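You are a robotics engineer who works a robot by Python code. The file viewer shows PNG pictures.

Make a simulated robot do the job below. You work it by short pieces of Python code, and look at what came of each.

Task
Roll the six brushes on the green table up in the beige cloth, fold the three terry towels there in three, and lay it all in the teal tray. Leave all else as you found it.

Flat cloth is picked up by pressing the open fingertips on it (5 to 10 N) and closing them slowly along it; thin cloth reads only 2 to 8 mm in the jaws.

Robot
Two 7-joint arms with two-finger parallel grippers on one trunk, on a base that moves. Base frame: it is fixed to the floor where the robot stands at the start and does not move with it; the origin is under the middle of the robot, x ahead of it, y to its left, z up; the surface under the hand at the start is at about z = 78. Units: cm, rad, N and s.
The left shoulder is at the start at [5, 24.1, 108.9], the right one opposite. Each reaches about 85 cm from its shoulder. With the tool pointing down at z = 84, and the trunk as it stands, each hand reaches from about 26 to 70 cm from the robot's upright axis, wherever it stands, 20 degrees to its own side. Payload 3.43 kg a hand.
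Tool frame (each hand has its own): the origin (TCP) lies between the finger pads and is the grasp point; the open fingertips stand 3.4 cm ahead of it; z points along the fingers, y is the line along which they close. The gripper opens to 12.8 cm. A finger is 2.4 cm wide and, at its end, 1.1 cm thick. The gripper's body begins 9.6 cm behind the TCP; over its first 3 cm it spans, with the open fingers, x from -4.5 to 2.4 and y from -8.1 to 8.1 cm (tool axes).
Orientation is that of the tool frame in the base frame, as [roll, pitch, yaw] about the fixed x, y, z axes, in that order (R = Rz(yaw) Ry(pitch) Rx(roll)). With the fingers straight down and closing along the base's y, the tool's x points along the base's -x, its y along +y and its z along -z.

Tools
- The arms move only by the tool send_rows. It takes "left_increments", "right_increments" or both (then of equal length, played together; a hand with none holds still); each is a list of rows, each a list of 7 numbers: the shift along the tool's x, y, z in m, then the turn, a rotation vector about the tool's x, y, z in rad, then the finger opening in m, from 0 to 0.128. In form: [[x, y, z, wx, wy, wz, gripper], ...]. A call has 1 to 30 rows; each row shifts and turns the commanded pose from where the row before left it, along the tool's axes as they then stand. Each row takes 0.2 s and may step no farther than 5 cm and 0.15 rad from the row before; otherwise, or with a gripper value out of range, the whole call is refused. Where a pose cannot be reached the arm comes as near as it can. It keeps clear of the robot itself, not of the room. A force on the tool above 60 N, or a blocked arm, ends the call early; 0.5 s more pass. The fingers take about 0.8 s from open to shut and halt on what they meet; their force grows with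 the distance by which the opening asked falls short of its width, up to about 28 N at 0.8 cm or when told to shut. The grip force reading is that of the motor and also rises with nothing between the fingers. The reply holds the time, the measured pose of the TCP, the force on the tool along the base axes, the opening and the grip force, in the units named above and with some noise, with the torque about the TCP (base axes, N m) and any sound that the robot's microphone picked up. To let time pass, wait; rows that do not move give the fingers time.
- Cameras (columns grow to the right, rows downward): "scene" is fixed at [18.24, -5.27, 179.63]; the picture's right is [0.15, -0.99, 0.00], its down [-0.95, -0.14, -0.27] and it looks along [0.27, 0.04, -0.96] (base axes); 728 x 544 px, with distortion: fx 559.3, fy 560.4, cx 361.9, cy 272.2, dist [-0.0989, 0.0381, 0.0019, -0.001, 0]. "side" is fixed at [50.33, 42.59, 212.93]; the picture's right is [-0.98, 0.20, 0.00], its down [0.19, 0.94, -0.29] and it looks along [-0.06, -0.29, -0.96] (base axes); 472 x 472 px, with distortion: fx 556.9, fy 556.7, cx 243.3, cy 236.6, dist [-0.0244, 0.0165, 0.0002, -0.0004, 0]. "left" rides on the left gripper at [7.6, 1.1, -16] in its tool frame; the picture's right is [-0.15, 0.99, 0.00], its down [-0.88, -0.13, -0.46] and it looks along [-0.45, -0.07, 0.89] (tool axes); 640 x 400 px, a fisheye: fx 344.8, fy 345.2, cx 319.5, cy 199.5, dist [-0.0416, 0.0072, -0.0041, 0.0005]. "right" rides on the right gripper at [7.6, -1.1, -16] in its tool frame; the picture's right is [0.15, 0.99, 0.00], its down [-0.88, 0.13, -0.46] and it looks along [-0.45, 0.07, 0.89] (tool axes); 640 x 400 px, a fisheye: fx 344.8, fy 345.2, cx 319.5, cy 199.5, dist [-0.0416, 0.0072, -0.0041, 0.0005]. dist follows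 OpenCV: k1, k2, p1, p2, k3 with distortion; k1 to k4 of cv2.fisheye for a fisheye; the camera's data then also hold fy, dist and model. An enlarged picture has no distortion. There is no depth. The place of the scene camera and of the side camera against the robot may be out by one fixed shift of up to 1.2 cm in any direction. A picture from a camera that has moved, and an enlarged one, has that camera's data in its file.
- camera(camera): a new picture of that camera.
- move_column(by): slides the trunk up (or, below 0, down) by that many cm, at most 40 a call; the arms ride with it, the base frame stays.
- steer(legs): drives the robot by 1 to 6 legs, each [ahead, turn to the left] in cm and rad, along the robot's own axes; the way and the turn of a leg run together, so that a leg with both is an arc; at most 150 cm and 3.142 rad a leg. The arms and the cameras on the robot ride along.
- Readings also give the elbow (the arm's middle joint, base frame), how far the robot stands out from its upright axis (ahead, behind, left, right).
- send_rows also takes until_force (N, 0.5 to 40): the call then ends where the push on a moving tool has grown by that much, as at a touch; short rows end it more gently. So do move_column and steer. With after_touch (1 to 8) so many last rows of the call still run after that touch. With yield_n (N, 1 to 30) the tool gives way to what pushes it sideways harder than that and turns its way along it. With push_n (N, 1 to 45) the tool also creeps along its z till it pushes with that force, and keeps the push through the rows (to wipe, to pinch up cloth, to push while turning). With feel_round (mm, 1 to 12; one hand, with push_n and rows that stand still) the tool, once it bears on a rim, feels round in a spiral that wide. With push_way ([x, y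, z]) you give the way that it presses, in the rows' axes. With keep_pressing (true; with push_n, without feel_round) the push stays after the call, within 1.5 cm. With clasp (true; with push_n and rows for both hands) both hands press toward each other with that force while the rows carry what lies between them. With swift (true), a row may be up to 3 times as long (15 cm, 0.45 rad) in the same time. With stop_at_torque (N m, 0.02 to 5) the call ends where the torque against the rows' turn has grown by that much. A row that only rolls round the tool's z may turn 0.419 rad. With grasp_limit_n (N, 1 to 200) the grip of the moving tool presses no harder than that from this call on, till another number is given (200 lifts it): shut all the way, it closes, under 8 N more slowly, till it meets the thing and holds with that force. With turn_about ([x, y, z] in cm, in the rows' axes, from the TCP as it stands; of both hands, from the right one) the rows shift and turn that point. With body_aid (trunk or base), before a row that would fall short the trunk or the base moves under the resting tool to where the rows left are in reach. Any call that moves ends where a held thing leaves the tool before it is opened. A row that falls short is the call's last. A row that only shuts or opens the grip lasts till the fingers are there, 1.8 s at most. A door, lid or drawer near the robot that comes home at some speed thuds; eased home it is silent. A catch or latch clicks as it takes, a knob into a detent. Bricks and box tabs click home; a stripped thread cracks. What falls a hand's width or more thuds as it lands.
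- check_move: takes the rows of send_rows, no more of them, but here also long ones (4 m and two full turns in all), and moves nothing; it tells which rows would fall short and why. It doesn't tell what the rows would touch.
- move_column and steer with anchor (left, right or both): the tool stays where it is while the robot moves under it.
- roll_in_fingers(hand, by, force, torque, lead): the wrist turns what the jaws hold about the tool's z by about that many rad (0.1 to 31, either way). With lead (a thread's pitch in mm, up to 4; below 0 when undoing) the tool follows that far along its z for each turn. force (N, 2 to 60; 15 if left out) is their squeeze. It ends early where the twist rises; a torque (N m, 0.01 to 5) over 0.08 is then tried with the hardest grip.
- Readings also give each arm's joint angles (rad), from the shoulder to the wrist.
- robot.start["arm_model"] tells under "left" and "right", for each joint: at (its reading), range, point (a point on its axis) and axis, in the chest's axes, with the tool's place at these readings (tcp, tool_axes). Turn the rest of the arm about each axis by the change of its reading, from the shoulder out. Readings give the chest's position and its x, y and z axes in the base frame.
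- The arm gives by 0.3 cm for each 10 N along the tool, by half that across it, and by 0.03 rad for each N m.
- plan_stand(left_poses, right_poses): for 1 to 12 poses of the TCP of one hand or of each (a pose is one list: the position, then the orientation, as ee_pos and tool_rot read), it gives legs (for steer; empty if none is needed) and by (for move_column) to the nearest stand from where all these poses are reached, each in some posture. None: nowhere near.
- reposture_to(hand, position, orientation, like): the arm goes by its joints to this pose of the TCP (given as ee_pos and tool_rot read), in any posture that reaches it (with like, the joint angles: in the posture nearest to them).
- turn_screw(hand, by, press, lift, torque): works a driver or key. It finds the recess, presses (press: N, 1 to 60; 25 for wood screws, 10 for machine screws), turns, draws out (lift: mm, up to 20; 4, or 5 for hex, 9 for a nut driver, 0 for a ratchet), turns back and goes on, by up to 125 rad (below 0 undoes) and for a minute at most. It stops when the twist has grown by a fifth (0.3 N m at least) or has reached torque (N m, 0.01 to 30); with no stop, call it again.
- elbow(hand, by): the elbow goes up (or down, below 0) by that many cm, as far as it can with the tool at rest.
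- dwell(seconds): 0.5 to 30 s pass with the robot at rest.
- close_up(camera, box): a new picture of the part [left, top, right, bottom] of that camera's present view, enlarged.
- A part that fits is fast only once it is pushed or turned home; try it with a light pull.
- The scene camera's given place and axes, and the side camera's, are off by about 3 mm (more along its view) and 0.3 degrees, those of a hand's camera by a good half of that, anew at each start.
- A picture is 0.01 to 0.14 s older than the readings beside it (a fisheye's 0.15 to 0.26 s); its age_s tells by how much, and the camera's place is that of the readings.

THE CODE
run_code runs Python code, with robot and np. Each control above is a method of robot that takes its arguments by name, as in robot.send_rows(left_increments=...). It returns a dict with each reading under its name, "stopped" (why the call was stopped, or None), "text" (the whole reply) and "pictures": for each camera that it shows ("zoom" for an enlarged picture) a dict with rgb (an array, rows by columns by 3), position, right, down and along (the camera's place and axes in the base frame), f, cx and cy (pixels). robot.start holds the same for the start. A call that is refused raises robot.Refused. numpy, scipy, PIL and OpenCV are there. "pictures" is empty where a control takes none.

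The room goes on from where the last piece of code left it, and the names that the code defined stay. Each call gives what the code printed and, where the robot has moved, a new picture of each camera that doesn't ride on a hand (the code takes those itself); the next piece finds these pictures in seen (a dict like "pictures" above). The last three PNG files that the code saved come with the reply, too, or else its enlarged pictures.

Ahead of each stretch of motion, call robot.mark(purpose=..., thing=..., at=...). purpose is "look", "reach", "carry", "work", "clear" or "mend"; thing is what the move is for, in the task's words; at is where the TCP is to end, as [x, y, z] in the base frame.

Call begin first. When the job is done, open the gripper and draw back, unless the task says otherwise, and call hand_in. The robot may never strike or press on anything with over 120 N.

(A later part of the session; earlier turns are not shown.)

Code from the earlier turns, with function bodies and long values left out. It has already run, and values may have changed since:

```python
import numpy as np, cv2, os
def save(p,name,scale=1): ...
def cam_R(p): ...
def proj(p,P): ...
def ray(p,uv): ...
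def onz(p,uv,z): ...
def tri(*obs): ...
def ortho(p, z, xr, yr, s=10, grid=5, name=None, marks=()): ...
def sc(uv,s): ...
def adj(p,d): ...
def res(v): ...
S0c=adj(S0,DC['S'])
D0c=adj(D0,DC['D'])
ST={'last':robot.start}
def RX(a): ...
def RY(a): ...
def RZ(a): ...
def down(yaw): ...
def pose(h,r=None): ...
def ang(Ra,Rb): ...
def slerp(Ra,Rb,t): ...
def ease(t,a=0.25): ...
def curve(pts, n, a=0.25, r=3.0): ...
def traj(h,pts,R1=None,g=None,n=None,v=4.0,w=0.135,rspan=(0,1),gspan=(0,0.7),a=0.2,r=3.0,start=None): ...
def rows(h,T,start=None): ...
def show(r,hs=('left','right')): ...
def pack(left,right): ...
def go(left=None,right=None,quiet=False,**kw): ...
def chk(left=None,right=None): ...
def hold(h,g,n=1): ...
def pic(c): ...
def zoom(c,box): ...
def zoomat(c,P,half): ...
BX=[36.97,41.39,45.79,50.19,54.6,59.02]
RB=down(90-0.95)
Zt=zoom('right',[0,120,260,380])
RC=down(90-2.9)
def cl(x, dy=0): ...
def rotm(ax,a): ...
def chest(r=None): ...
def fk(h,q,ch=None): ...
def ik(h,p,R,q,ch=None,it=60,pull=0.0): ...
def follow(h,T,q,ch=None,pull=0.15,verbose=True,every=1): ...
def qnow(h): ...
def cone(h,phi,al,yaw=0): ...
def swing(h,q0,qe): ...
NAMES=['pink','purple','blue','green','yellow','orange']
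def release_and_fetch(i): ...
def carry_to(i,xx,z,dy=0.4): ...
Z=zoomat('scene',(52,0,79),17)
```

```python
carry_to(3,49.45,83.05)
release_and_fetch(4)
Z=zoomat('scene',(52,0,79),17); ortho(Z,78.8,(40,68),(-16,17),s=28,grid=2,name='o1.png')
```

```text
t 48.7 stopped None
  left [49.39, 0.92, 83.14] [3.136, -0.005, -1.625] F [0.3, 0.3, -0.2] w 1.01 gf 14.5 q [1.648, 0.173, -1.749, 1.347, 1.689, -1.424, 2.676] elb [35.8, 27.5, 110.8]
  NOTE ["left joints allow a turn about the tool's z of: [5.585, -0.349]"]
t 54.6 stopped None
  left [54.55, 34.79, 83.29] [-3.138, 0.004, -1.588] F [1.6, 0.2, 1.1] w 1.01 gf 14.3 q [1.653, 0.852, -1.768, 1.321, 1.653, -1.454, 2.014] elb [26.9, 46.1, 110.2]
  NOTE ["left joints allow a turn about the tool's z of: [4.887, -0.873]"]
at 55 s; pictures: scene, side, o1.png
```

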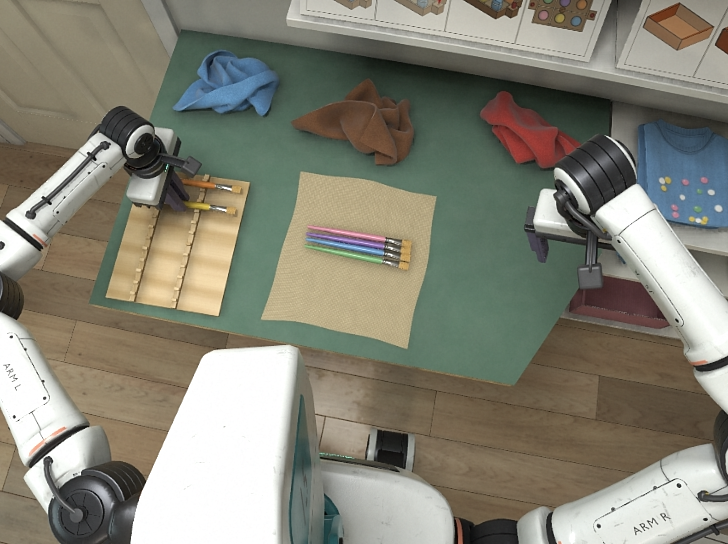

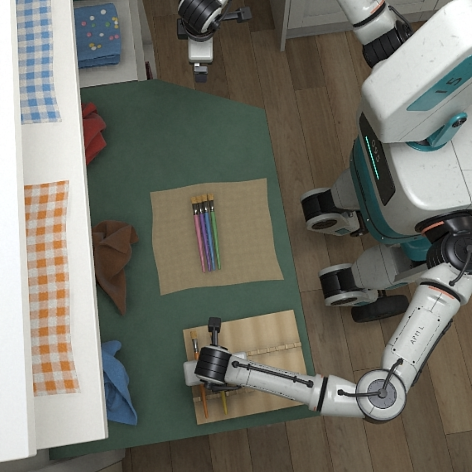

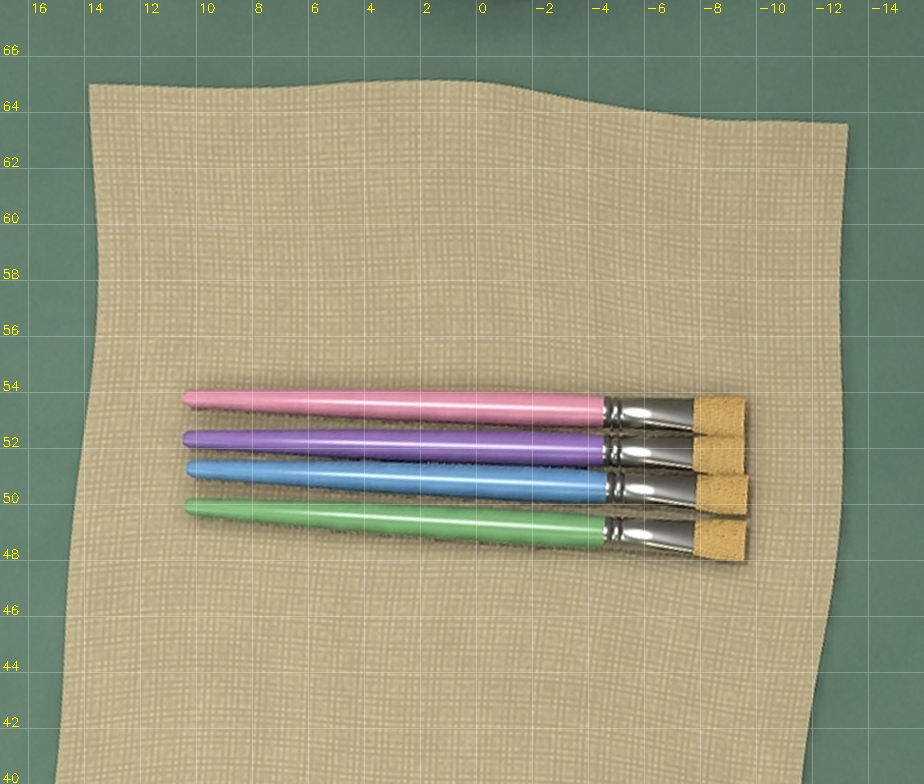

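```python
RC=down(90-1.7)
carry_to(4,52.8,83.15)
release_and_fetch(5)
Z=zoomat('scene',(52,0,79),17); ortho(Z,79.2,(40,68),(-16,17),s=28,grid=2,name='o1.png')
```

```text
t 57.9 stopped None
  left [52.88, 0.65, 83.2] [-3.14, 0.0, -1.595] F [0.6, 0.9, 0.5] w 1.01 gf 14.6 q [1.63, 0.103, -1.737, 1.154, 1.688, -1.449, 2.585] elb [36.0, 25.3, 110.2]
  NOTE ["left joints allow a turn about the tool's z of: [5.585, -0.349]"]
t 63.9 stopped None
  left [59.14, 34.87, 83.18] [-3.138, 0.002, -1.59] F [-0.9, 1.1, 1.2] w 1.05 gf 10.1 q [1.618, 0.693, -1.74, 1.025, 1.672, -1.468, 1.874] elb [30.1, 42.4, 109.6]
  NOTE ["left joints allow a turn about the tool's z of: [4.887, -1.047]"]
at 64 s; pictures: scene, side, o1.png
```

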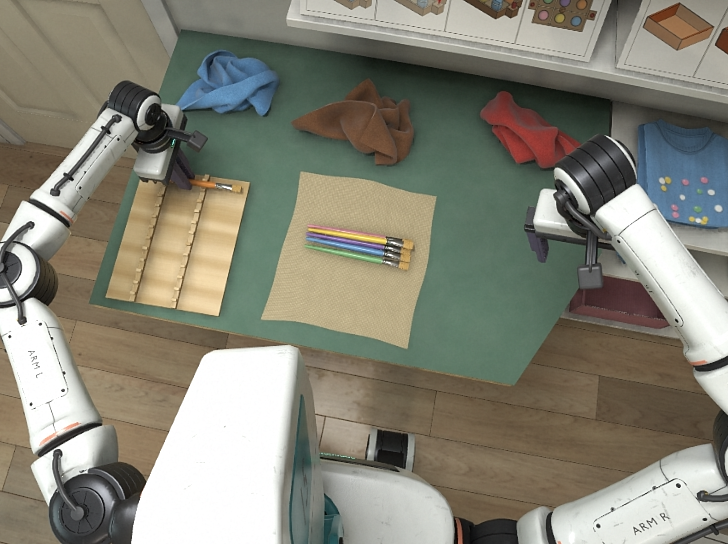

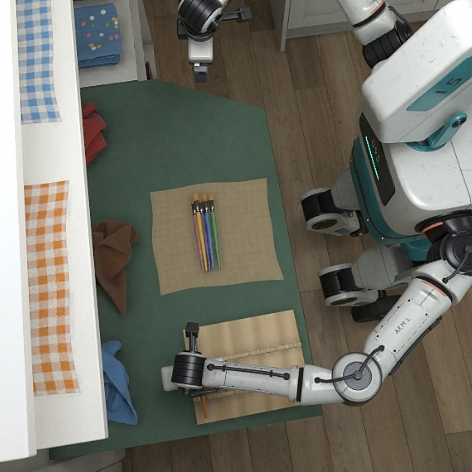

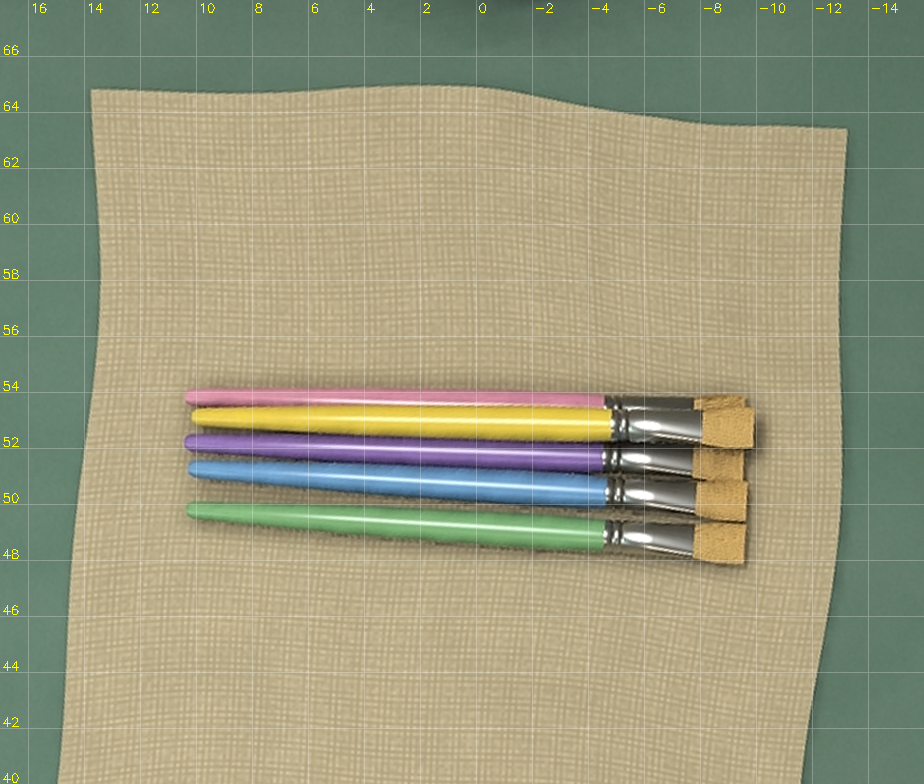

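```python
RC=down(90-2.7)
carry_to(5,50.1,83.15,dy=0.6)
p,R=pose('left')
RLv=down(90-2.9); RRv=down(-90-2.9)
robot.mark(purpose='reach',thing='beige cloth',at=[53.3,12.4,89])
TL=[(p,R,1.7)]*3+traj('left',[(p[0],p[1],89),(53.3,12.4,89)],RLv,3.4,r=4,gspan=(0.3,0.8),start=(p,R,1.7),n=10)
TR=traj('right',[(52.2,-13,95),(52.2,-11.8,89)],RRv,3.4,r=6)
print(len(TL),len(TR))
c=chk(TL,TR)
if c['text'].startswith('every'): r=go(TL,TR)
Lp=pic('left'); Rp=pic('right'); save(Lp,'l.png',2); save(Rp,'r.png',2)
for z in (70,78,90,105): print(z,onz(D0c,(353,150),z).round(1))
```

```text
t 67.3 stopped None
  left [50.09, 0.99, 83.29] [3.138, 0.0, -1.614] F [1.7, 0.7, 0.9] w 1.01 gf 15.0 q [1.651, 0.161, -1.752, 1.311, 1.695, -1.429, 2.662] elb [35.8, 27.1, 110.9]
  NOTE ["left joints allow a turn about the tool's z of: [5.585, -0.349]"]
13 14
every row is in reach
t 70.6 stopped None
  left [53.41, 12.5, 88.98] [-3.14, -0.007, -1.623] F [-0.3, 0.0, 0.7] w 3.53 gf 0.2 q [1.73, 0.435, -1.698, 1.365, 1.728, -1.536, 2.438] elb [33.6, 35.3, 113.1]
  right [52.25, -11.8, 88.97] [3.14, -0.002, 1.522] F [-1.4, 1.4, 3.1] w 3.36 gf 0.0 q [2.065, 0.309, -2.225, 1.417, -0.995, 1.213, -0.677] elb [32.0, -32.0, 122.0]
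  NOTE ["left joints allow a turn about the tool's z of: [5.411, -0.524]", "right joints allow a turn about the tool's z of: [3.84, -2.443]"]
70 [  7.  -18.1  70. ]
78 [  9.4 -14.7  78. ]
90 [13.  -9.5 90. ]
105 [ 17.6  -3.1 105. ]
at 71 s; pictures: scene, side, l.png, r.png
```

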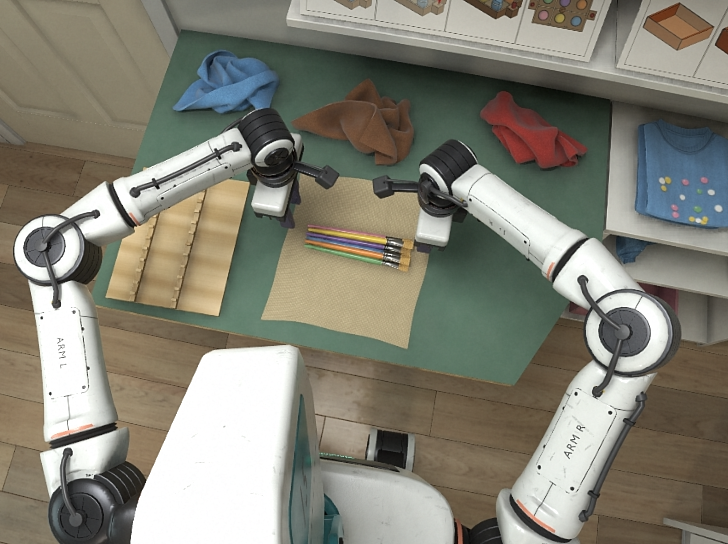

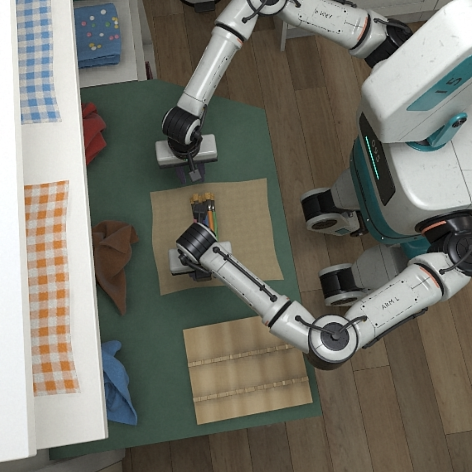

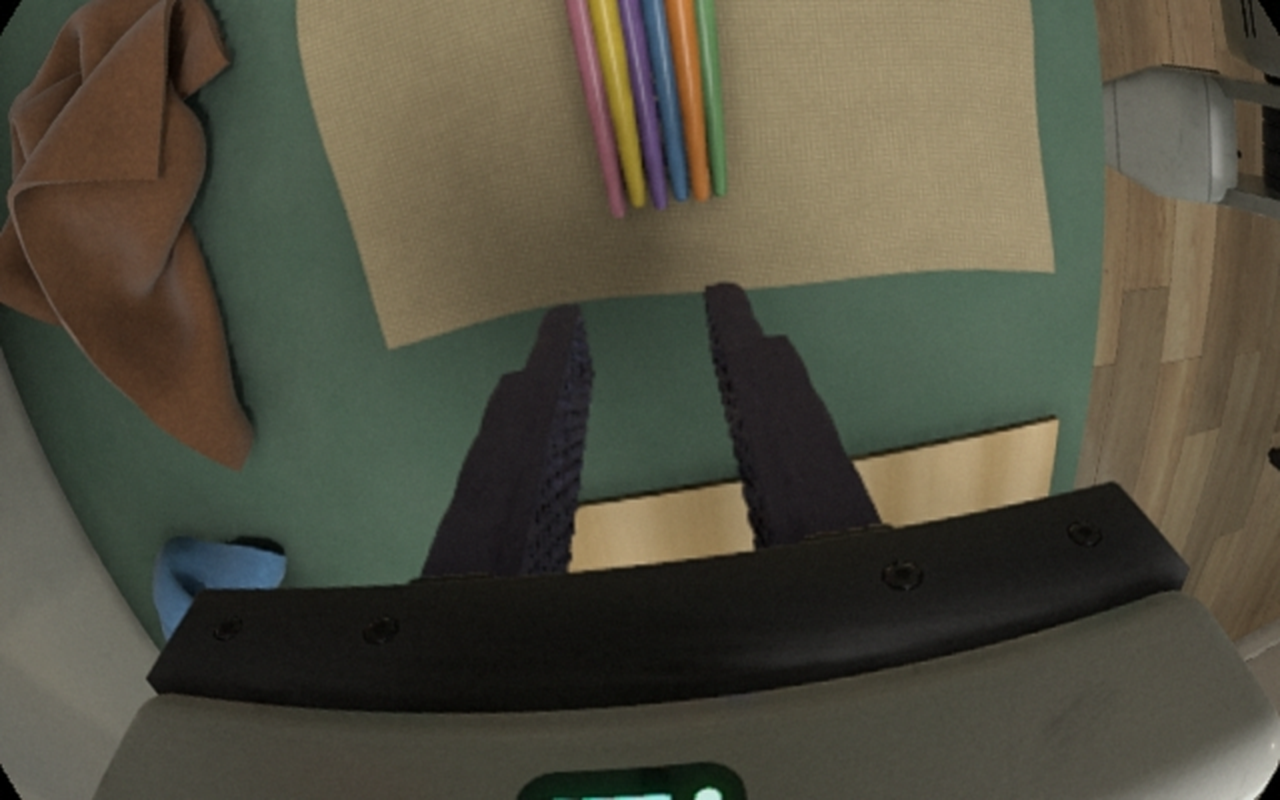

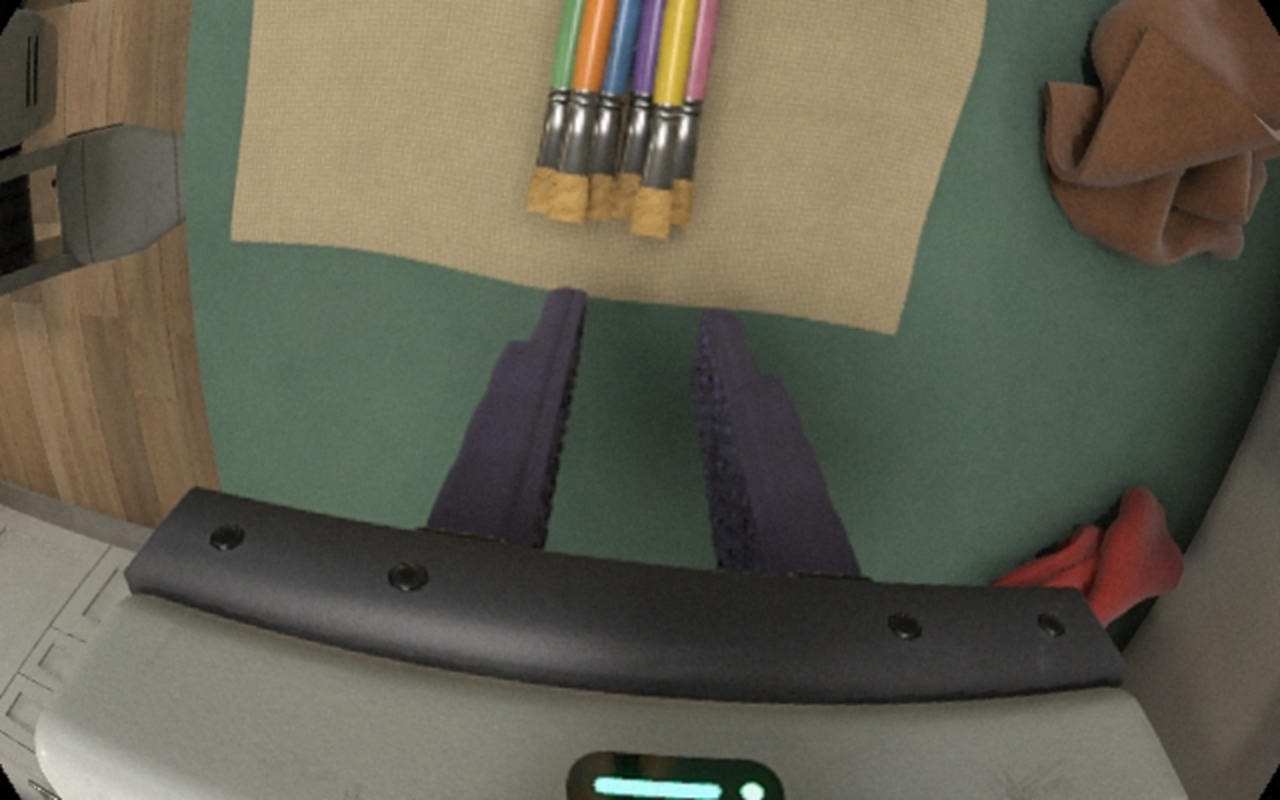

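```python
robot.mark(purpose='reach',thing='beige cloth',at=[62.4,12.4,89])
r=robot.steer(legs=[[9,0]]); ST['last']=r; show(r); print(r['robot x, y, heading'],r['chest position'])
Lp=pic('left'); Rp=pic('right')
a=ortho(Lp,78.15,(54,72),(2,22),s=30,grid=2); b=ortho(Rp,78.15,(54,72),(-22,-2),s=30,grid=2)
save(np.hstack([a,b]),'o1.png')
# lowest shelf: line from the scene view and the earlier right view
def plane(p,u1,u2):
    n=np.cross(ray(p,u1),ray(p,u2)); n/=np.linalg.norm(n); return n,n@np.array(p['position'])
n1,d1=plane(S0c,(288,19),(728,99)); n2,d2=plane(Zt,sc((50,303),1.5),sc((440,510),1.5))
for yy in (0,-50,-100): print(yy,np.linalg.solve([n1,n2,[0,1,0]],[d1,d2,yy]).round(1))
```

```text
t 72.0 stopped None
  left [62.29, 12.45, 88.92] [-3.14, -0.007, -1.625] F [0.7, 0.9, 0.1] w 3.53 gf 0.0 q [1.73, 0.435, -1.698, 1.368, 1.728, -1.534, 2.44] elb [42.5, 35.3, 113.1]
  right [61.16, -11.79, 88.96] [3.14, 0.0, 1.524] F [-2.2, 2.6, 0.7] w 3.36 gf 0.1 q [2.065, 0.309, -2.225, 1.417, -0.995, 1.215, -0.679] elb [40.9, -32.0, 122.0]
[8.96, -0.11, 0.002] [8.93, -0.0, 108.79]
0 [ 73.2   0.  111.6]
-50 [ 71.  -50.  111.3]
-100 [  68.7 -100.   111. ]
at 72 s; pictures: scene, side, o1.png
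```

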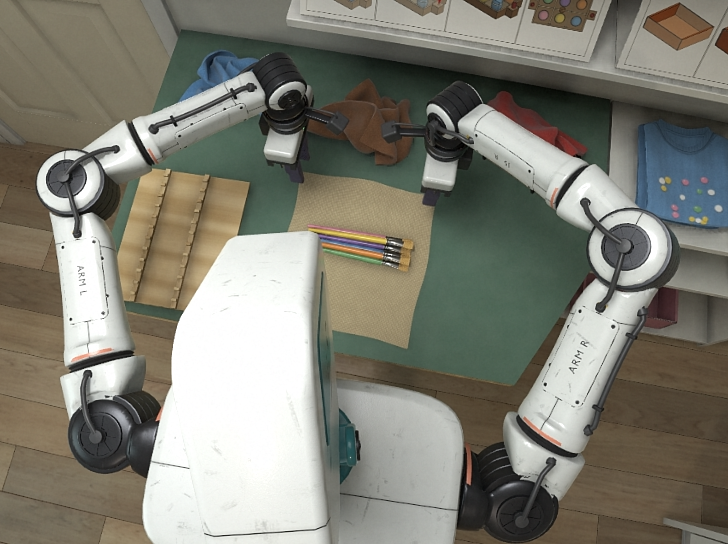

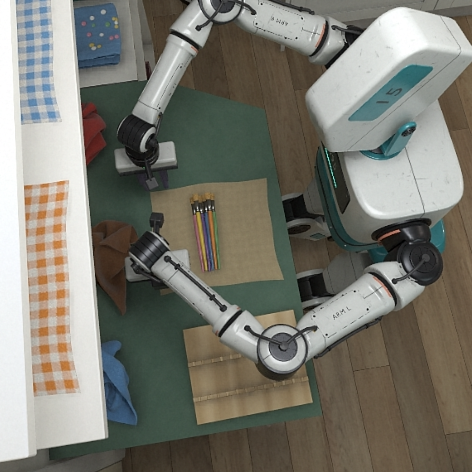

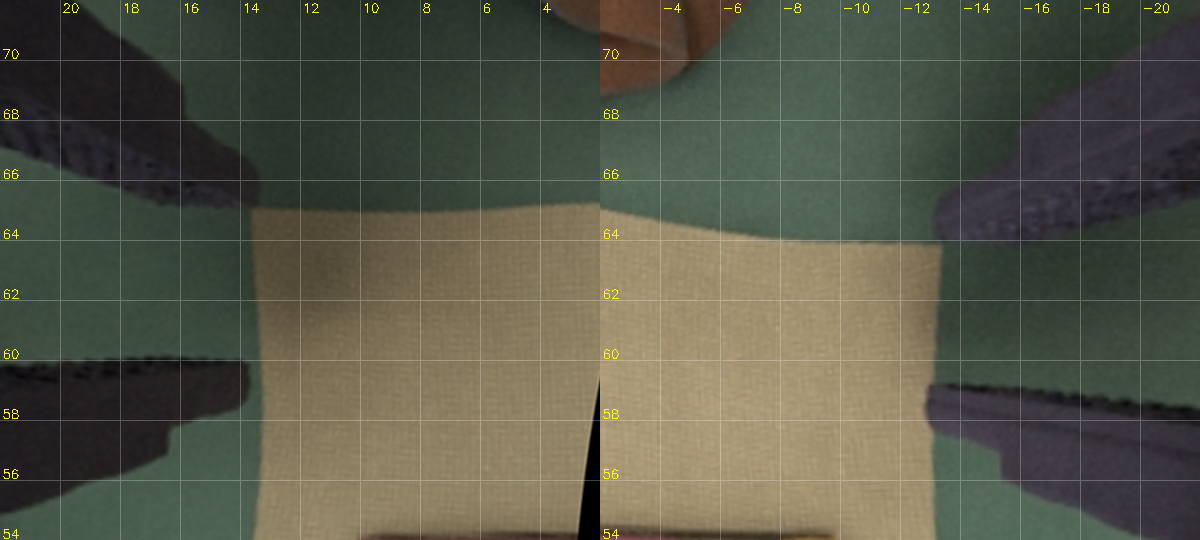

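```python
robot.mark(purpose='reach',thing='beige cloth',at=[62.8,12.3,81.6])
r=go(traj('left',[(62.8,12.3,81.9)],RLv,3.4,n=5),traj('right',[(61.6,-11.8,81.9)],RRv,3.4,n=5),quiet=True,grasp_limit_n=200)
r=go(hold('left',3.4,4),hold('right',3.4,4),push_n=7)
def pinch_rows(h,g0,shift=(0,0,0),step=0.45):
    p,R=pose(h); gs=list(np.arange(g0-step,1.19,-step))+[0,0,0]; out=[]
    for g in gs: out.append((p+np.array(shift)*(1-g/g0),R,g))
    return out
r=go(pinch_rows('left',3.4,(-1.2,0,0)),pinch_rows('right',3.4,(-1.2,0,0)),push_n=7)
Lp=pic('left'); Rp=pic('right'); save(Lp,'l.png',2); save(Rp,'r.png',2)
```

```text
t 75.1 stopped None
  left [62.86, 12.3, 81.57] [-3.14, 0.002, -1.623] F [0.0, 2.6, 5.1] w 3.39 gf 0.0 q [1.606, 0.408, -1.744, 1.332, 1.639, -1.424, 2.435] elb [43.2, 34.6, 109.4]
  right [61.61, -11.79, 81.5] [3.14, -0.002, 1.524] F [-3.1, 2.9, 3.4] w 3.36 gf 0.2 q [1.901, 0.304, -2.22, 1.395, -1.124, 1.121, -0.641] elb [42.8, -31.9, 117.3]
  NOTE ["left joints allow a turn about the tool's z of: [5.411, -0.524]", "right joints allow a turn about the tool's z of: [3.84, -2.443]"]
t 77.0 stopped None
  left [61.71, 12.24, 81.57] [-3.133, -0.002, -1.616] F [2.5, 1.9, 5.4] w 0.77 gf 6.5 q [1.609, 0.436, -1.744, 1.405, 1.625, -1.415, 2.485] elb [42.9, 35.5, 109.5]
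  right [60.51, -11.77, 81.49] [3.136, 0.0, 1.518] F [0.6, 1.6, 7.3] w 0.73 gf 12.5 q [1.918, 0.319, -2.225, 1.454, -1.14, 1.105, -0.595] elb [42.5, -32.3, 117.7]
  NOTE ["left joints allow a turn about the tool's z of: [5.411, -0.524]", "right joints allow a turn about the tool's z of: [3.665, -2.443]"]
at 77 s; pictures: scene, side, l.png, r.png
```

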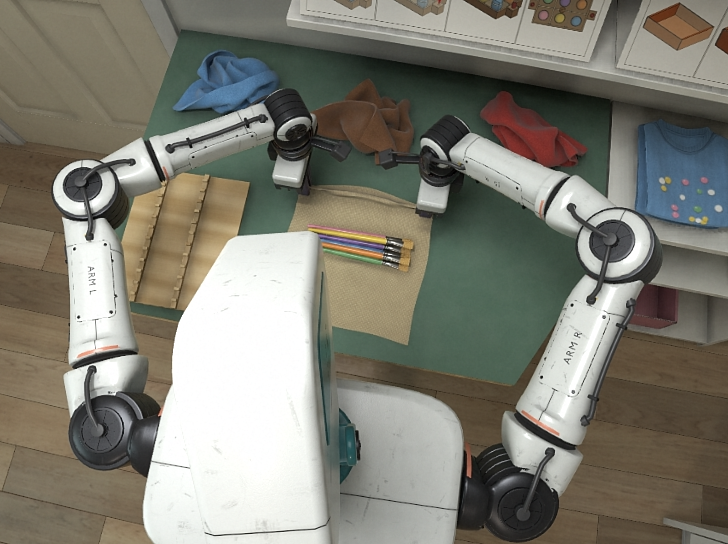

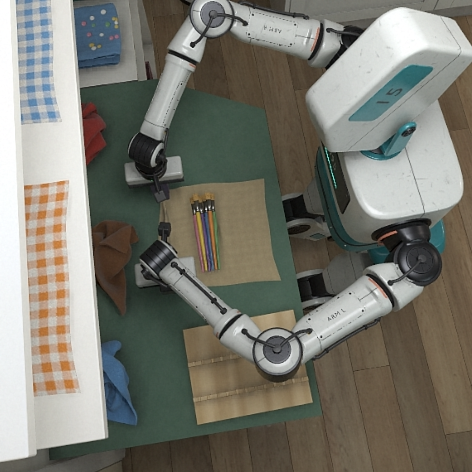

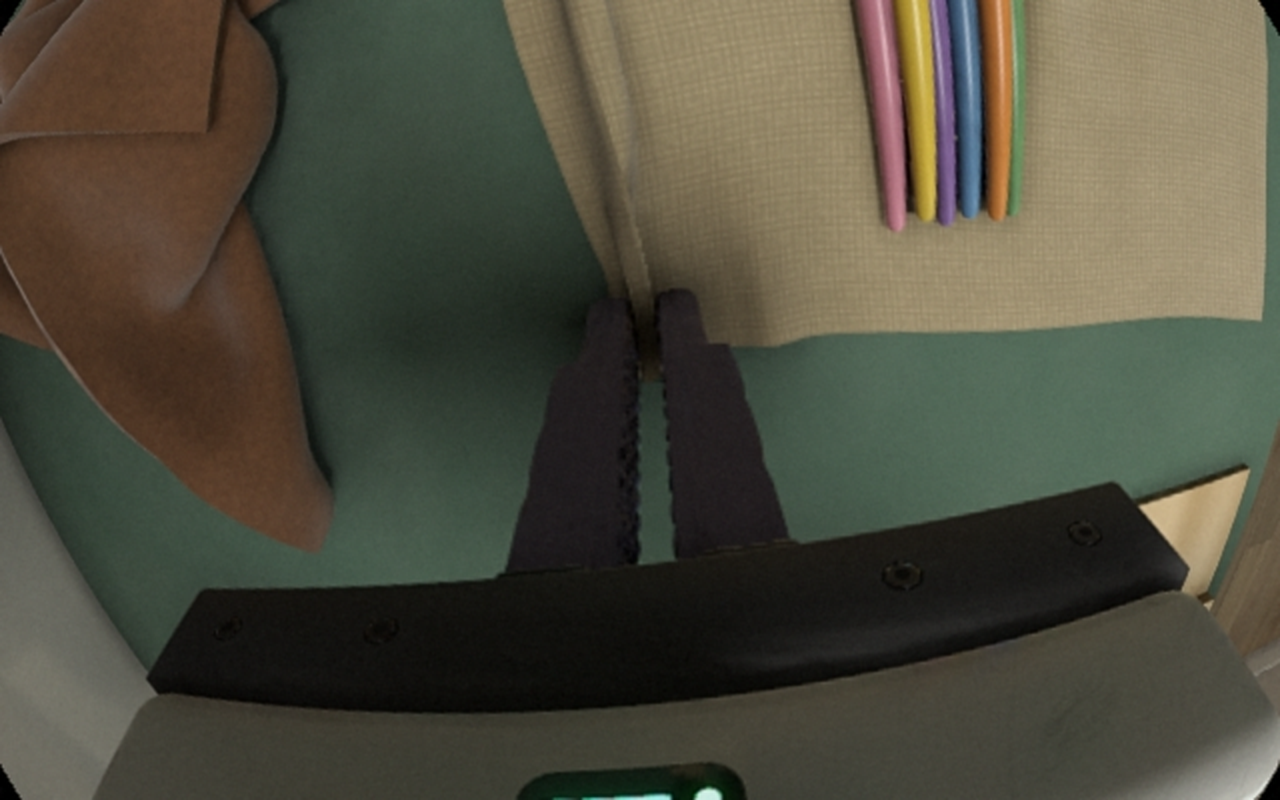

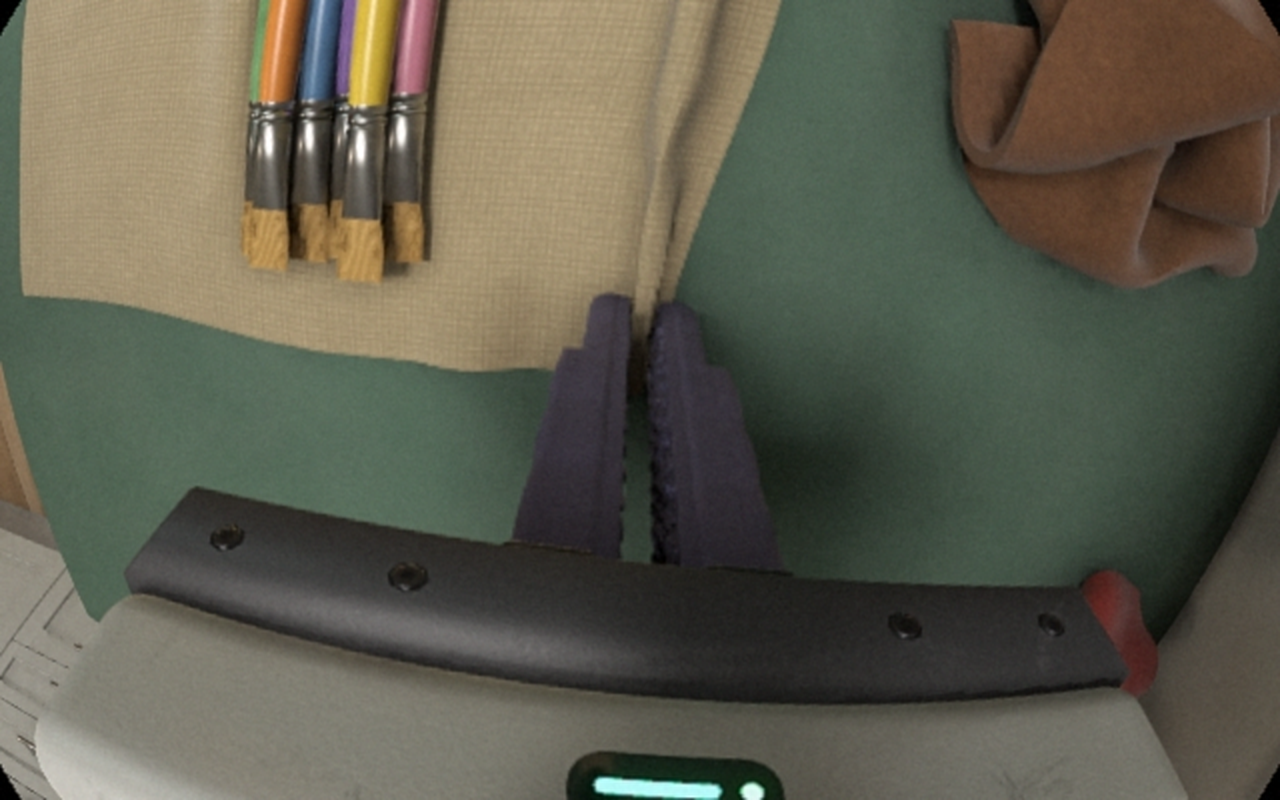

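```python
YAW=-2.9; U=RZ(YAW)@np.array([1.,0,0]); V=RZ(YAW)@np.array([0,1.,0]); EZ=np.array([0,0,1.])
def tip(h): 
    p,R=pose(h); return p+3.4*R[:,2]
def fold_path(h,pts,phi1,n,g=0,out=0.2,phi0=0,al=90):
    t0=tip(h); s=1 if h=='left' else -1
    P,u,_=curve([t0]+[t0+U*a+EZ*b+V*s*out for a,b in pts],n,0.2,3.0); T=[]
    for q,t in zip(P,u):
        R=cone(h,phi0+(phi1-phi0)*t,al,YAW); T.append((q-3.4*R[:,2],R,g))
    return T
pts=[(-0.8,3.4),(-4,6.2),(-8.5,6.4),(-12.4,3.4)]
TL=hold('left',0,2)+fold_path('left',pts,-33,16); TR=hold('right',0,2)+fold_path('right',pts,-33,16)
c=chk(TL,TR)
if c['text'].startswith('every'):
    robot.mark(purpose='work',thing='beige cloth',at=list(map(float,TL[-1][0])))
    r=go(TL,TR)
    Lp=pic('left'); Rp=pic('right'); save(Lp,'l.png',2); save(Rp,'r.png',2); save(zoomat('scene',(52,0,80),17),'z1.png',1.5)
```

```text
every row is in reach
t 81.0 stopped None
  left [47.44, 13.25, 84.2] [-2.574, -0.003, -1.628] F [0.3, -1.0, 0.8] w 0.73 gf 5.7 q [0.991, 0.714, -1.225, 2.48, 0.668, -1.826, 2.991] elb [35.0, 43.0, 95.9]
  right [46.25, -11.24, 84.16] [2.573, -0.002, 1.524] F [-0.4, 4.3, 1.0] w 0.73 gf 11.9 q [2.115, 0.339, -2.257, 2.457, -2.14, 1.194, 0.712] elb [40.1, -32.9, 123.2]
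  NOTE ["left joints allow a turn about the tool's z of: [6.283, -0.175]", "right joints allow a turn about the tool's z of: [2.967, -4.189]"]
at 81 s; pictures: scene, side, l.png, r.png, z1.png
```

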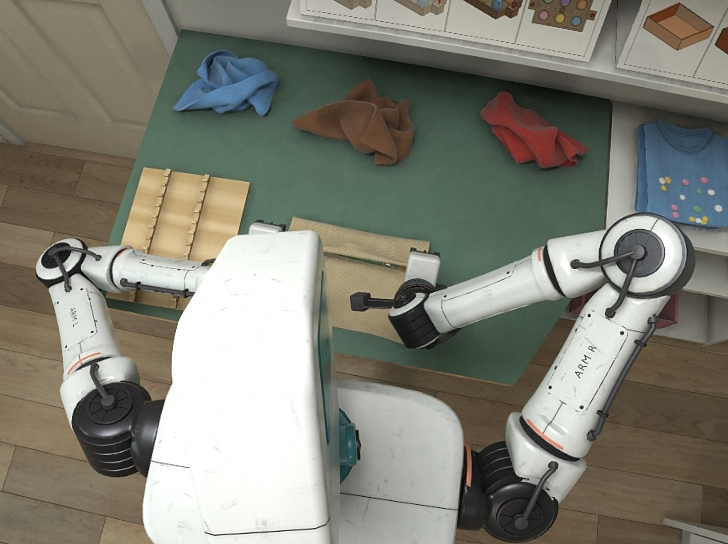

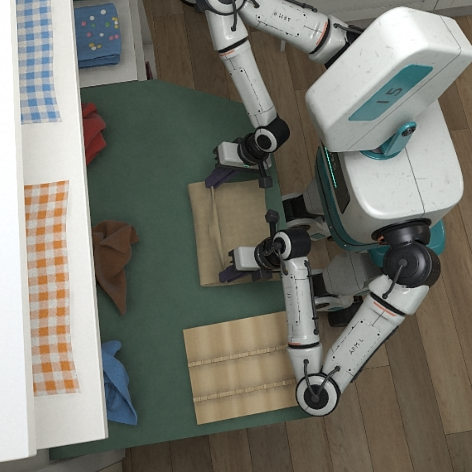

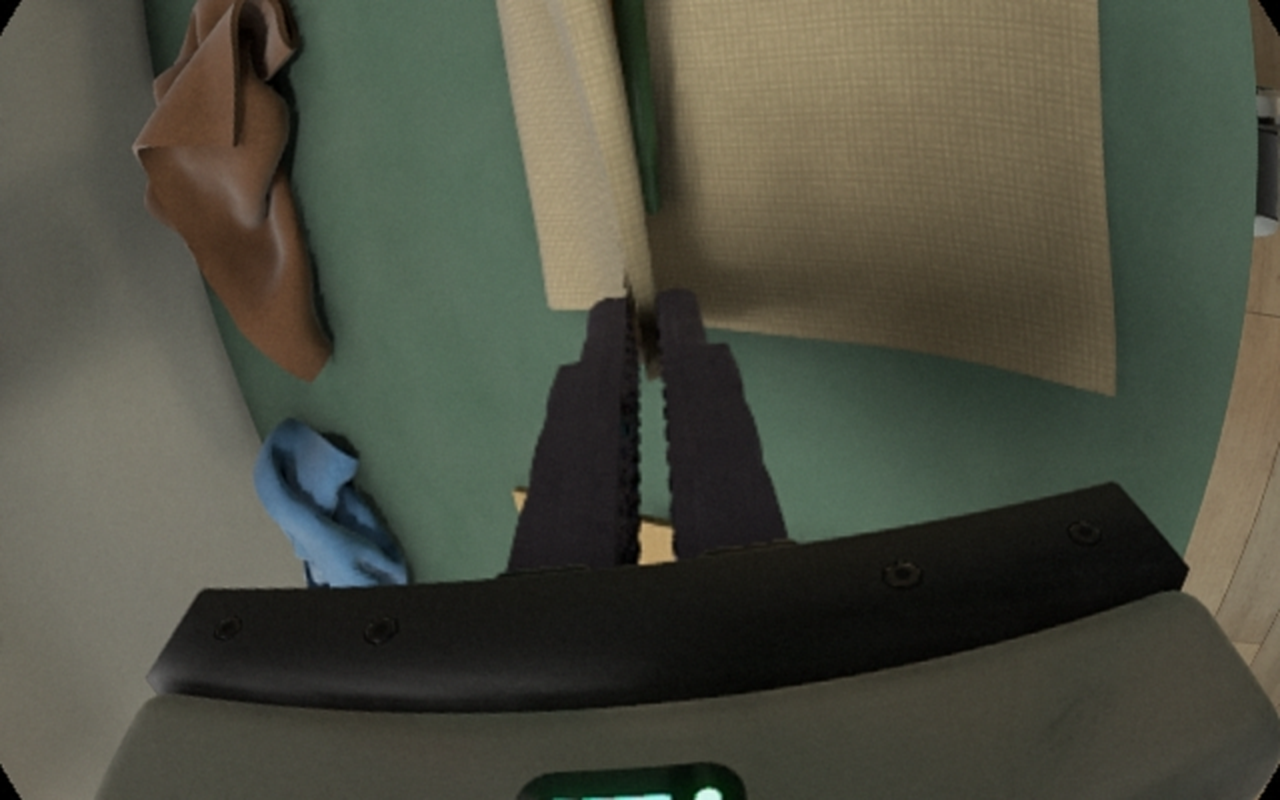

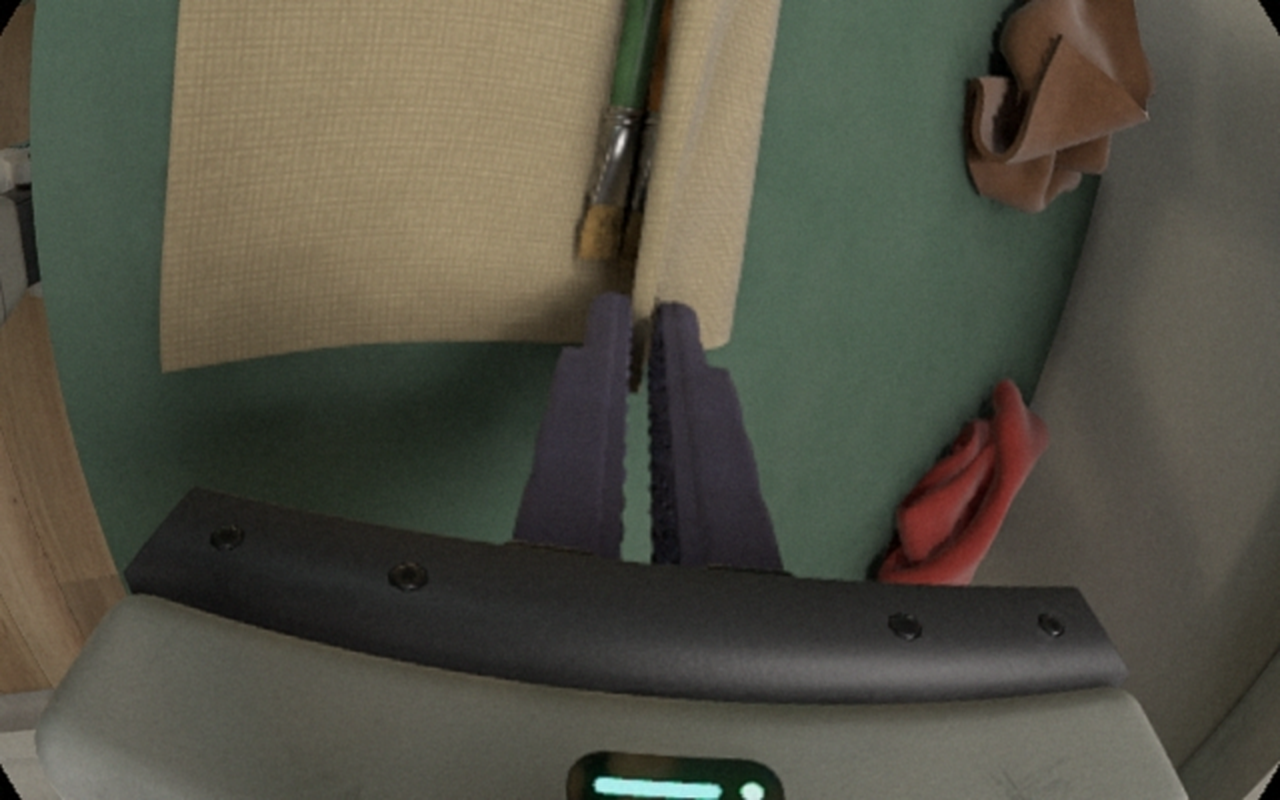

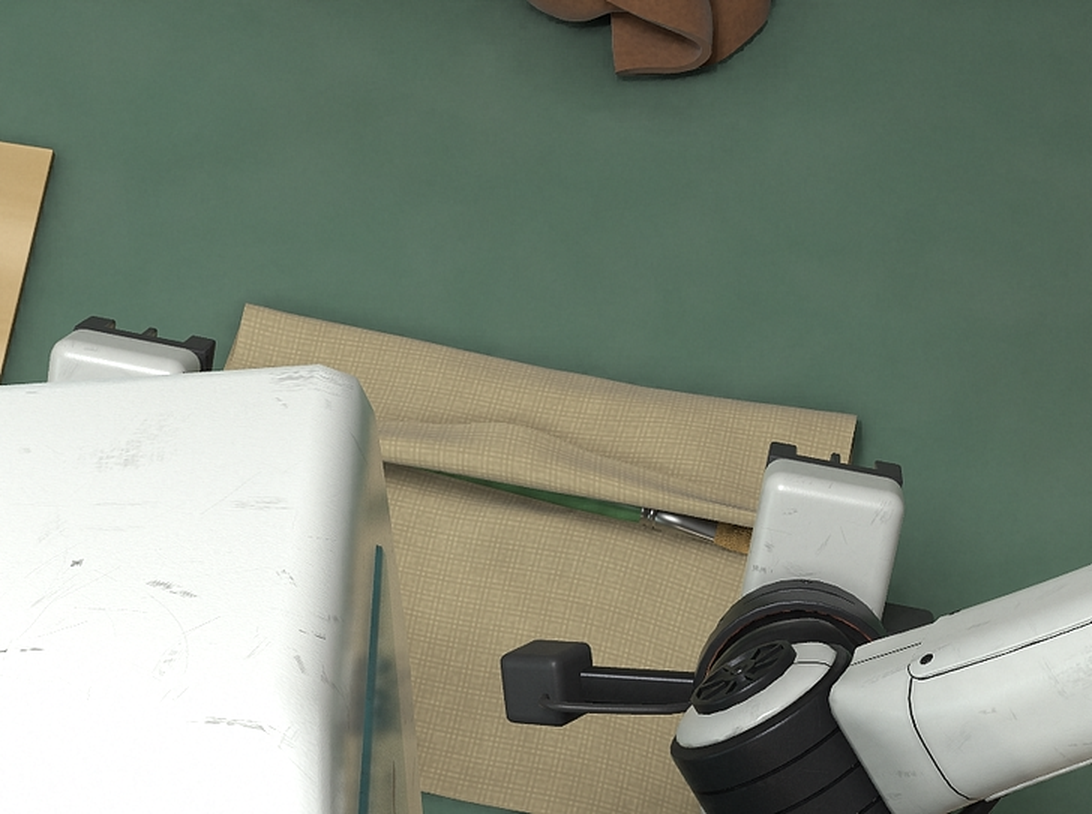

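```python
def hull(g):
    P=[]
    for sy in(-1,1):
        for xx in(-1.2,1.2):
            P+=[(xx,sy*g/2,3.4),(xx,sy*(g/2+1.1),3.4),(xx,sy*(g/2+1.9),0.3),(xx,sy*(g/2+2.2),-9.6)]
        for xx in(-4.5,2.4):
            P+=[(xx,sy*8.1,-9.6),(xx,sy*8.1,-12.6),(xx,sy*7,-17)]
        for xx in(5.6,9.8):
            P+=[(xx,sy*3.3,-14.5),(xx,sy*3.3,-18.5)]
    return np.array(P)
def lowest(p,R,g,fingers=False):
    H=hull(g); 
    if not fingers: H=H[H[:,2]<-5]
    zs=(H@R.T+p)[:,2]; w=p-23.6*R[:,2]
    return min(zs.min(),w[2]-7)
AL=38
def grip_pose(h,C,phi,off,al=AL,yaw=None,depth=1.0):
    # C: point on the roll's axis; finger's middle line crosses the axis 'off' to the hand's side; tip ends 'depth' beyond it
    yaw=YAW if yaw is None else yaw; s=1 if h=='left' else -1; R=cone(h,phi,al,yaw)
    X=np.array(C,float)+RZ(yaw)@np.array([0,s*off,0]); return X+(depth-3.4)*R[:,2],R
for f in range(20,-181,-20):
    p,R=grip_pose('left',(0,0,0),f,3); print(f,'need height %.1f'%-lowest(p,R,3),end='; ')
print()
for h in('left','right'):
    q=qnow(h); T=traj(h,[grip_pose(h,(52,0.3,84),0,3)[0]],cone(h,0,AL,YAW))
    q,w=follow(h,T,q,verbose=False); print(h,q.round(2),w)
    T=[grip_pose(h,(52+min(1,-f/160)*2,0.3,80+min(1,max(0,(-f-30)/130))*22),f,3) for f in range(0,-161,-8)]
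    q,w=follow(h,T,q,every=2)
```

```text
20 need height -0.8; 0 need height -3.8; -20 need height -0.8; -40 need height 2.3; -60 need height 5.1; -80 need height 7.3; -100 need height 9.9; -120 need height 15.0; -140 need height 19.3; -160 need height 22.0; -180 need height 23.0; 
left [ 0.74  0.7  -0.75  1.84  1.68 -1.25  2.31] 4.639403391647629e-14
0 [52.2  5.2 81.5] [ 0.69  0.7  -0.8   1.79  1.66 -1.19  2.22] err 0.00 0.000 margin 0.72 elb [31. 43. 91.] wr [53. 24. 96.]
2 [52.   5.2 81.4] [ 0.59  0.78 -0.78  1.95  1.51 -1.    2.11] err 0.00 0.000 margin 0.56 elb [28. 45. 90.] wr [49. 24. 95.]
4 [51.9  5.2 81.6] [ 0.44  0.82 -0.72  2.07  1.34 -0.82  1.98] err 0.00 0.000 margin 0.44 elb [25. 46. 89.] wr [45. 24. 94.]
6 [51.8  5.2 84. ] [ 0.29  0.83 -0.63  2.18  1.18 -0.68  1.85] err 0.00 0.000 margin 0.33 elb [22. 46. 88.] wr [42. 24. 94.]
8 [51.7  5.3 86.4] [ 0.17  0.82 -0.57  2.24  1.09 -0.52  1.64] err 0.00 0.000 margin 0.28 elb [19. 46. 87.] wr [40. 24. 93.]
10 [51.8  5.3 88.7] [ 0.12  0.84 -0.59  2.24  1.1  -0.29  1.38] err 0.00 0.000 margin 0.27 elb [18. 46. 88.] wr [38. 25. 91.]
12 [52.   5.3 91. ] [ 0.3   0.97 -0.87  2.2   1.18  0.08  1.14] err 0.00 0.000 margin 0.31 elb [21. 49. 91.] wr [38. 25. 89.]
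14 [52.3  5.3 93.3] [ 0.48  0.99 -1.09  2.12  0.96  0.36  1.16] err 0.00 0.000 margin 0.39 elb [23. 49. 93.] wr [40. 25. 88.]
16 [52.7  5.2 95.7] [ 0.55  0.95 -1.14  2.02  0.75  0.55  1.16] err 0.00 0.000 margin 0.49 elb [25. 48. 93.] wr [42. 24. 87.]
18 [53.2  5.2 98.1] [ 0.61  0.88 -1.14  1.9   0.57  0.72  1.14] err 0.00 0.000 margin 0.62 elb [27. 47. 92.] wr [46. 24. 86.]
20 [ 53.7   5.2 100.6] [ 0.68  0.81 -1.11  1.76  0.42  0.88  1.11] err 0.00 0.000 margin 0.75 elb [29. 45. 92.] wr [50. 24. 87.]
right [ 1.13  0.9  -1.31  1.93 -1.29  0.83 -0.75] 5.3082165816984706e-14
0 [51.8 -4.6 81.5] [ 1.04  0.88 -1.32  1.89 -1.32  0.78 -0.83] err 0.00 0.000 margin 0.63 elb [ 32. -47.  98.] wr [ 51. -23.  96.]
2 [51.5 -4.6 81.4] [ 0.97  0.95 -1.32  2.04 -1.64  0.61 -0.79] err 0.00 0.000 margin 0.47 elb [ 30. -48.  98.] wr [ 47. -23.  95.]
4 [51.4 -4.5 81.6] [ 0.81  0.98 -1.24  2.15 -2.06  0.5  -0.7 ] err 0.00 0.000 margin 0.36 elb [ 28. -49.  96.] wr [ 43. -23.  94.]
6 [51.3 -4.5 84. ] [ 0.46  0.93 -0.91  2.26 -2.36  0.54 -0.8 ] err 0.00 0.000 margin 0.26 elb [ 24. -48.  92.] wr [ 40. -23.  94.]
8 [51.2 -4.5 86.4] [ 0.09  0.73 -0.55  2.31 -2.39  0.58 -1.25] err 0.00 0.000 margin 0.20 elb [ 18. -44.  85.] wr [ 37. -22.  93.]
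10 [51.3 -4.5 88.7] [-0.08  0.57 -0.4   2.31 -2.28  0.5  -1.76] err 0.00 0.000 margin 0.20 elb [ 14. -40.  82.] wr [ 36. -22.  91.]
12 [51.5 -4.5 91. ] [-0.06  0.64 -0.48  2.27 -2.13  0.22 -2.1 ] err 0.00 0.000 margin 0.25 elb [ 14. -42.  83.] wr [ 36. -22.  90.]
14 [51.8 -4.5 93.3] [ 0.17  0.84 -0.79  2.19 -2.09 -0.19 -2.24] err 0.00 0.000 margin 0.32 elb [ 19. -46.  88.] wr [ 37. -22.  88.]
16 [52.2 -4.5 95.7] [ 0.43  0.91 -1.06  2.09 -2.2  -0.48 -2.27] err 0.00 0.000 margin 0.42 elb [ 23. -47.  91.] wr [ 40. -23.  87.]
18 [52.7 -4.5 98.1] [ 0.66  0.9  -1.26  1.98 -2.3  -0.7  -2.33] err 0.00 0.000 margin 0.54 elb [ 27. -47.  93.] wr [ 43. -23.  86.]
20 [ 53.2  -4.6 100.6] [ 0.87  0.87 -1.41  1.85 -2.38 -0.89 -2.4 ] err 0.00 0.000 margin 0.49 elb [ 31. -46.  95.] wr [ 47. -23.  87.]
at 81 s; pictures: none, as the robot has not moved
```

```python
TT={}
C0=np.array([51.4,0.4,80.0])
for h in('left','right'):
    T=fold_path(h,[(-1.0,-1.3)],-29,4,out=0,phi0=-33)
    p,R,_=T[-1]; T+=[(p,R,3.0)]*3
    ph,Rh=grip_pose(h,C0+[0,0,6],0,4.0)
    T+=traj(h,[p-R[:,2]*4+[0,0,1.5],ph],Rh,9.0,start=(p,R,3.0),rspan=(0.12,1),gspan=(0.4,0.9),r=4,n=14)
    TT[h]=T; follow(h,T,qnow(h),every=5)
c=chk(TT['left'],TT['right'])
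if c['text'].startswith('every'):
    robot.mark(purpose='work',thing='beige cloth',at=list(map(float,TT['left'][-1][0])))
    r=go(TT['left'],TT['right'])
    Lp=pic('left'); Rp=pic('right'); save(Lp,'l.png',2); save(Rp,'r.png',2); save(zoomat('scene',(52,0,80),17),'z1.png',1.5)
```

```text
0 [47.3 13.2 84. ] [ 0.78  0.63 -1.03  2.48  0.56 -1.94  2.84] err 0.00 0.000 margin 0.03 elb [33. 41. 91.] wr [ 35.  14. 104.]
5 [46.6 13.3 83. ] [ 0.66  0.56 -0.92  2.46  0.52 -2.01  2.74] err 0.00 0.000 margin 0.00 elb [31. 39. 88.] wr [ 35.  14. 104.]
10 [45.5 13.3 86. ] [ 0.77  0.67 -0.85  2.5   0.84 -1.92  2.84] err 0.00 0.000 margin 0.01 elb [33. 42. 92.] wr [ 35.  16. 107.]
15 [48.6  9.4 87.7] [ 0.82  0.84 -0.76  2.2   1.39 -1.4   2.64] err 0.00 0.000 margin 0.31 elb [31. 46. 95.] wr [ 45.  22. 107.]
20 [51.7  6.3 87.5] [ 0.87  0.81 -0.89  1.88  1.8  -1.17  2.31] err 0.00 0.000 margin 0.64 elb [32. 46. 95.] wr [ 53.  25. 102.]
0 [ 46.1 -11.2  83.9] [ 1.94  0.45 -2.11  2.46 -2.17  1.36  0.6 ] err 0.00 0.000 margin 0.06 elb [ 41. -36. 118.] wr [ 33. -11. 104.]
5 [ 45.4 -11.2  83. ] [ 1.74  0.53 -1.95  2.44 -2.17  1.48  0.47] err 0.00 0.000 margin 0.07 elb [ 41. -38. 113.] wr [ 34. -11. 104.]
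10 [ 44.4 -11.1  85.8] [ 1.76  0.69 -1.84  2.5  -2.07  1.4   0.37] err 0.00 0.000 margin 0.01 elb [ 39. -42. 113.] wr [ 34. -13. 107.]
15 [47.7 -8.  87.7] [ 1.42  0.99 -1.48  2.28 -1.71  0.99 -0.21] err 0.00 0.000 margin 0.23 elb [ 33. -49. 106.] wr [ 43. -21. 107.]
20 [51.1 -5.5 87.5] [ 1.14  0.94 -1.27  1.98 -1.27  0.86 -0.73] err 0.00 0.000 margin 0.53 elb [ 32. -48. 101.] wr [ 50. -24. 102.]
every row is in reach
t 85.9 stopped None
  left [51.75, 6.28, 87.44] [-3.14, -0.902, -1.627] F [-1.8, 0.2, 1.9] w 9.03 gf 0.0 q [0.761, 0.733, -0.723, 1.874, 1.71, -1.286, 2.337] elb [31.5, 43.9, 92.5]
  right [51.12, -5.57, 87.47] [3.14, -0.908, 1.518] F [-2.6, 3.8, -0.3] w 9.03 gf 0.1 q [1.648, 0.944, -1.892, 1.983, -0.92, 0.586, -0.934] elb [33.6, -48.1, 109.7]
  NOTE ["left joints allow a turn about the tool's z of: [5.236, -0.698]", "right joints allow a turn about the tool's z of: [4.712, -2.269]"]
at 86 s; pictures: scene, side, l.png, r.png, z1.png
```

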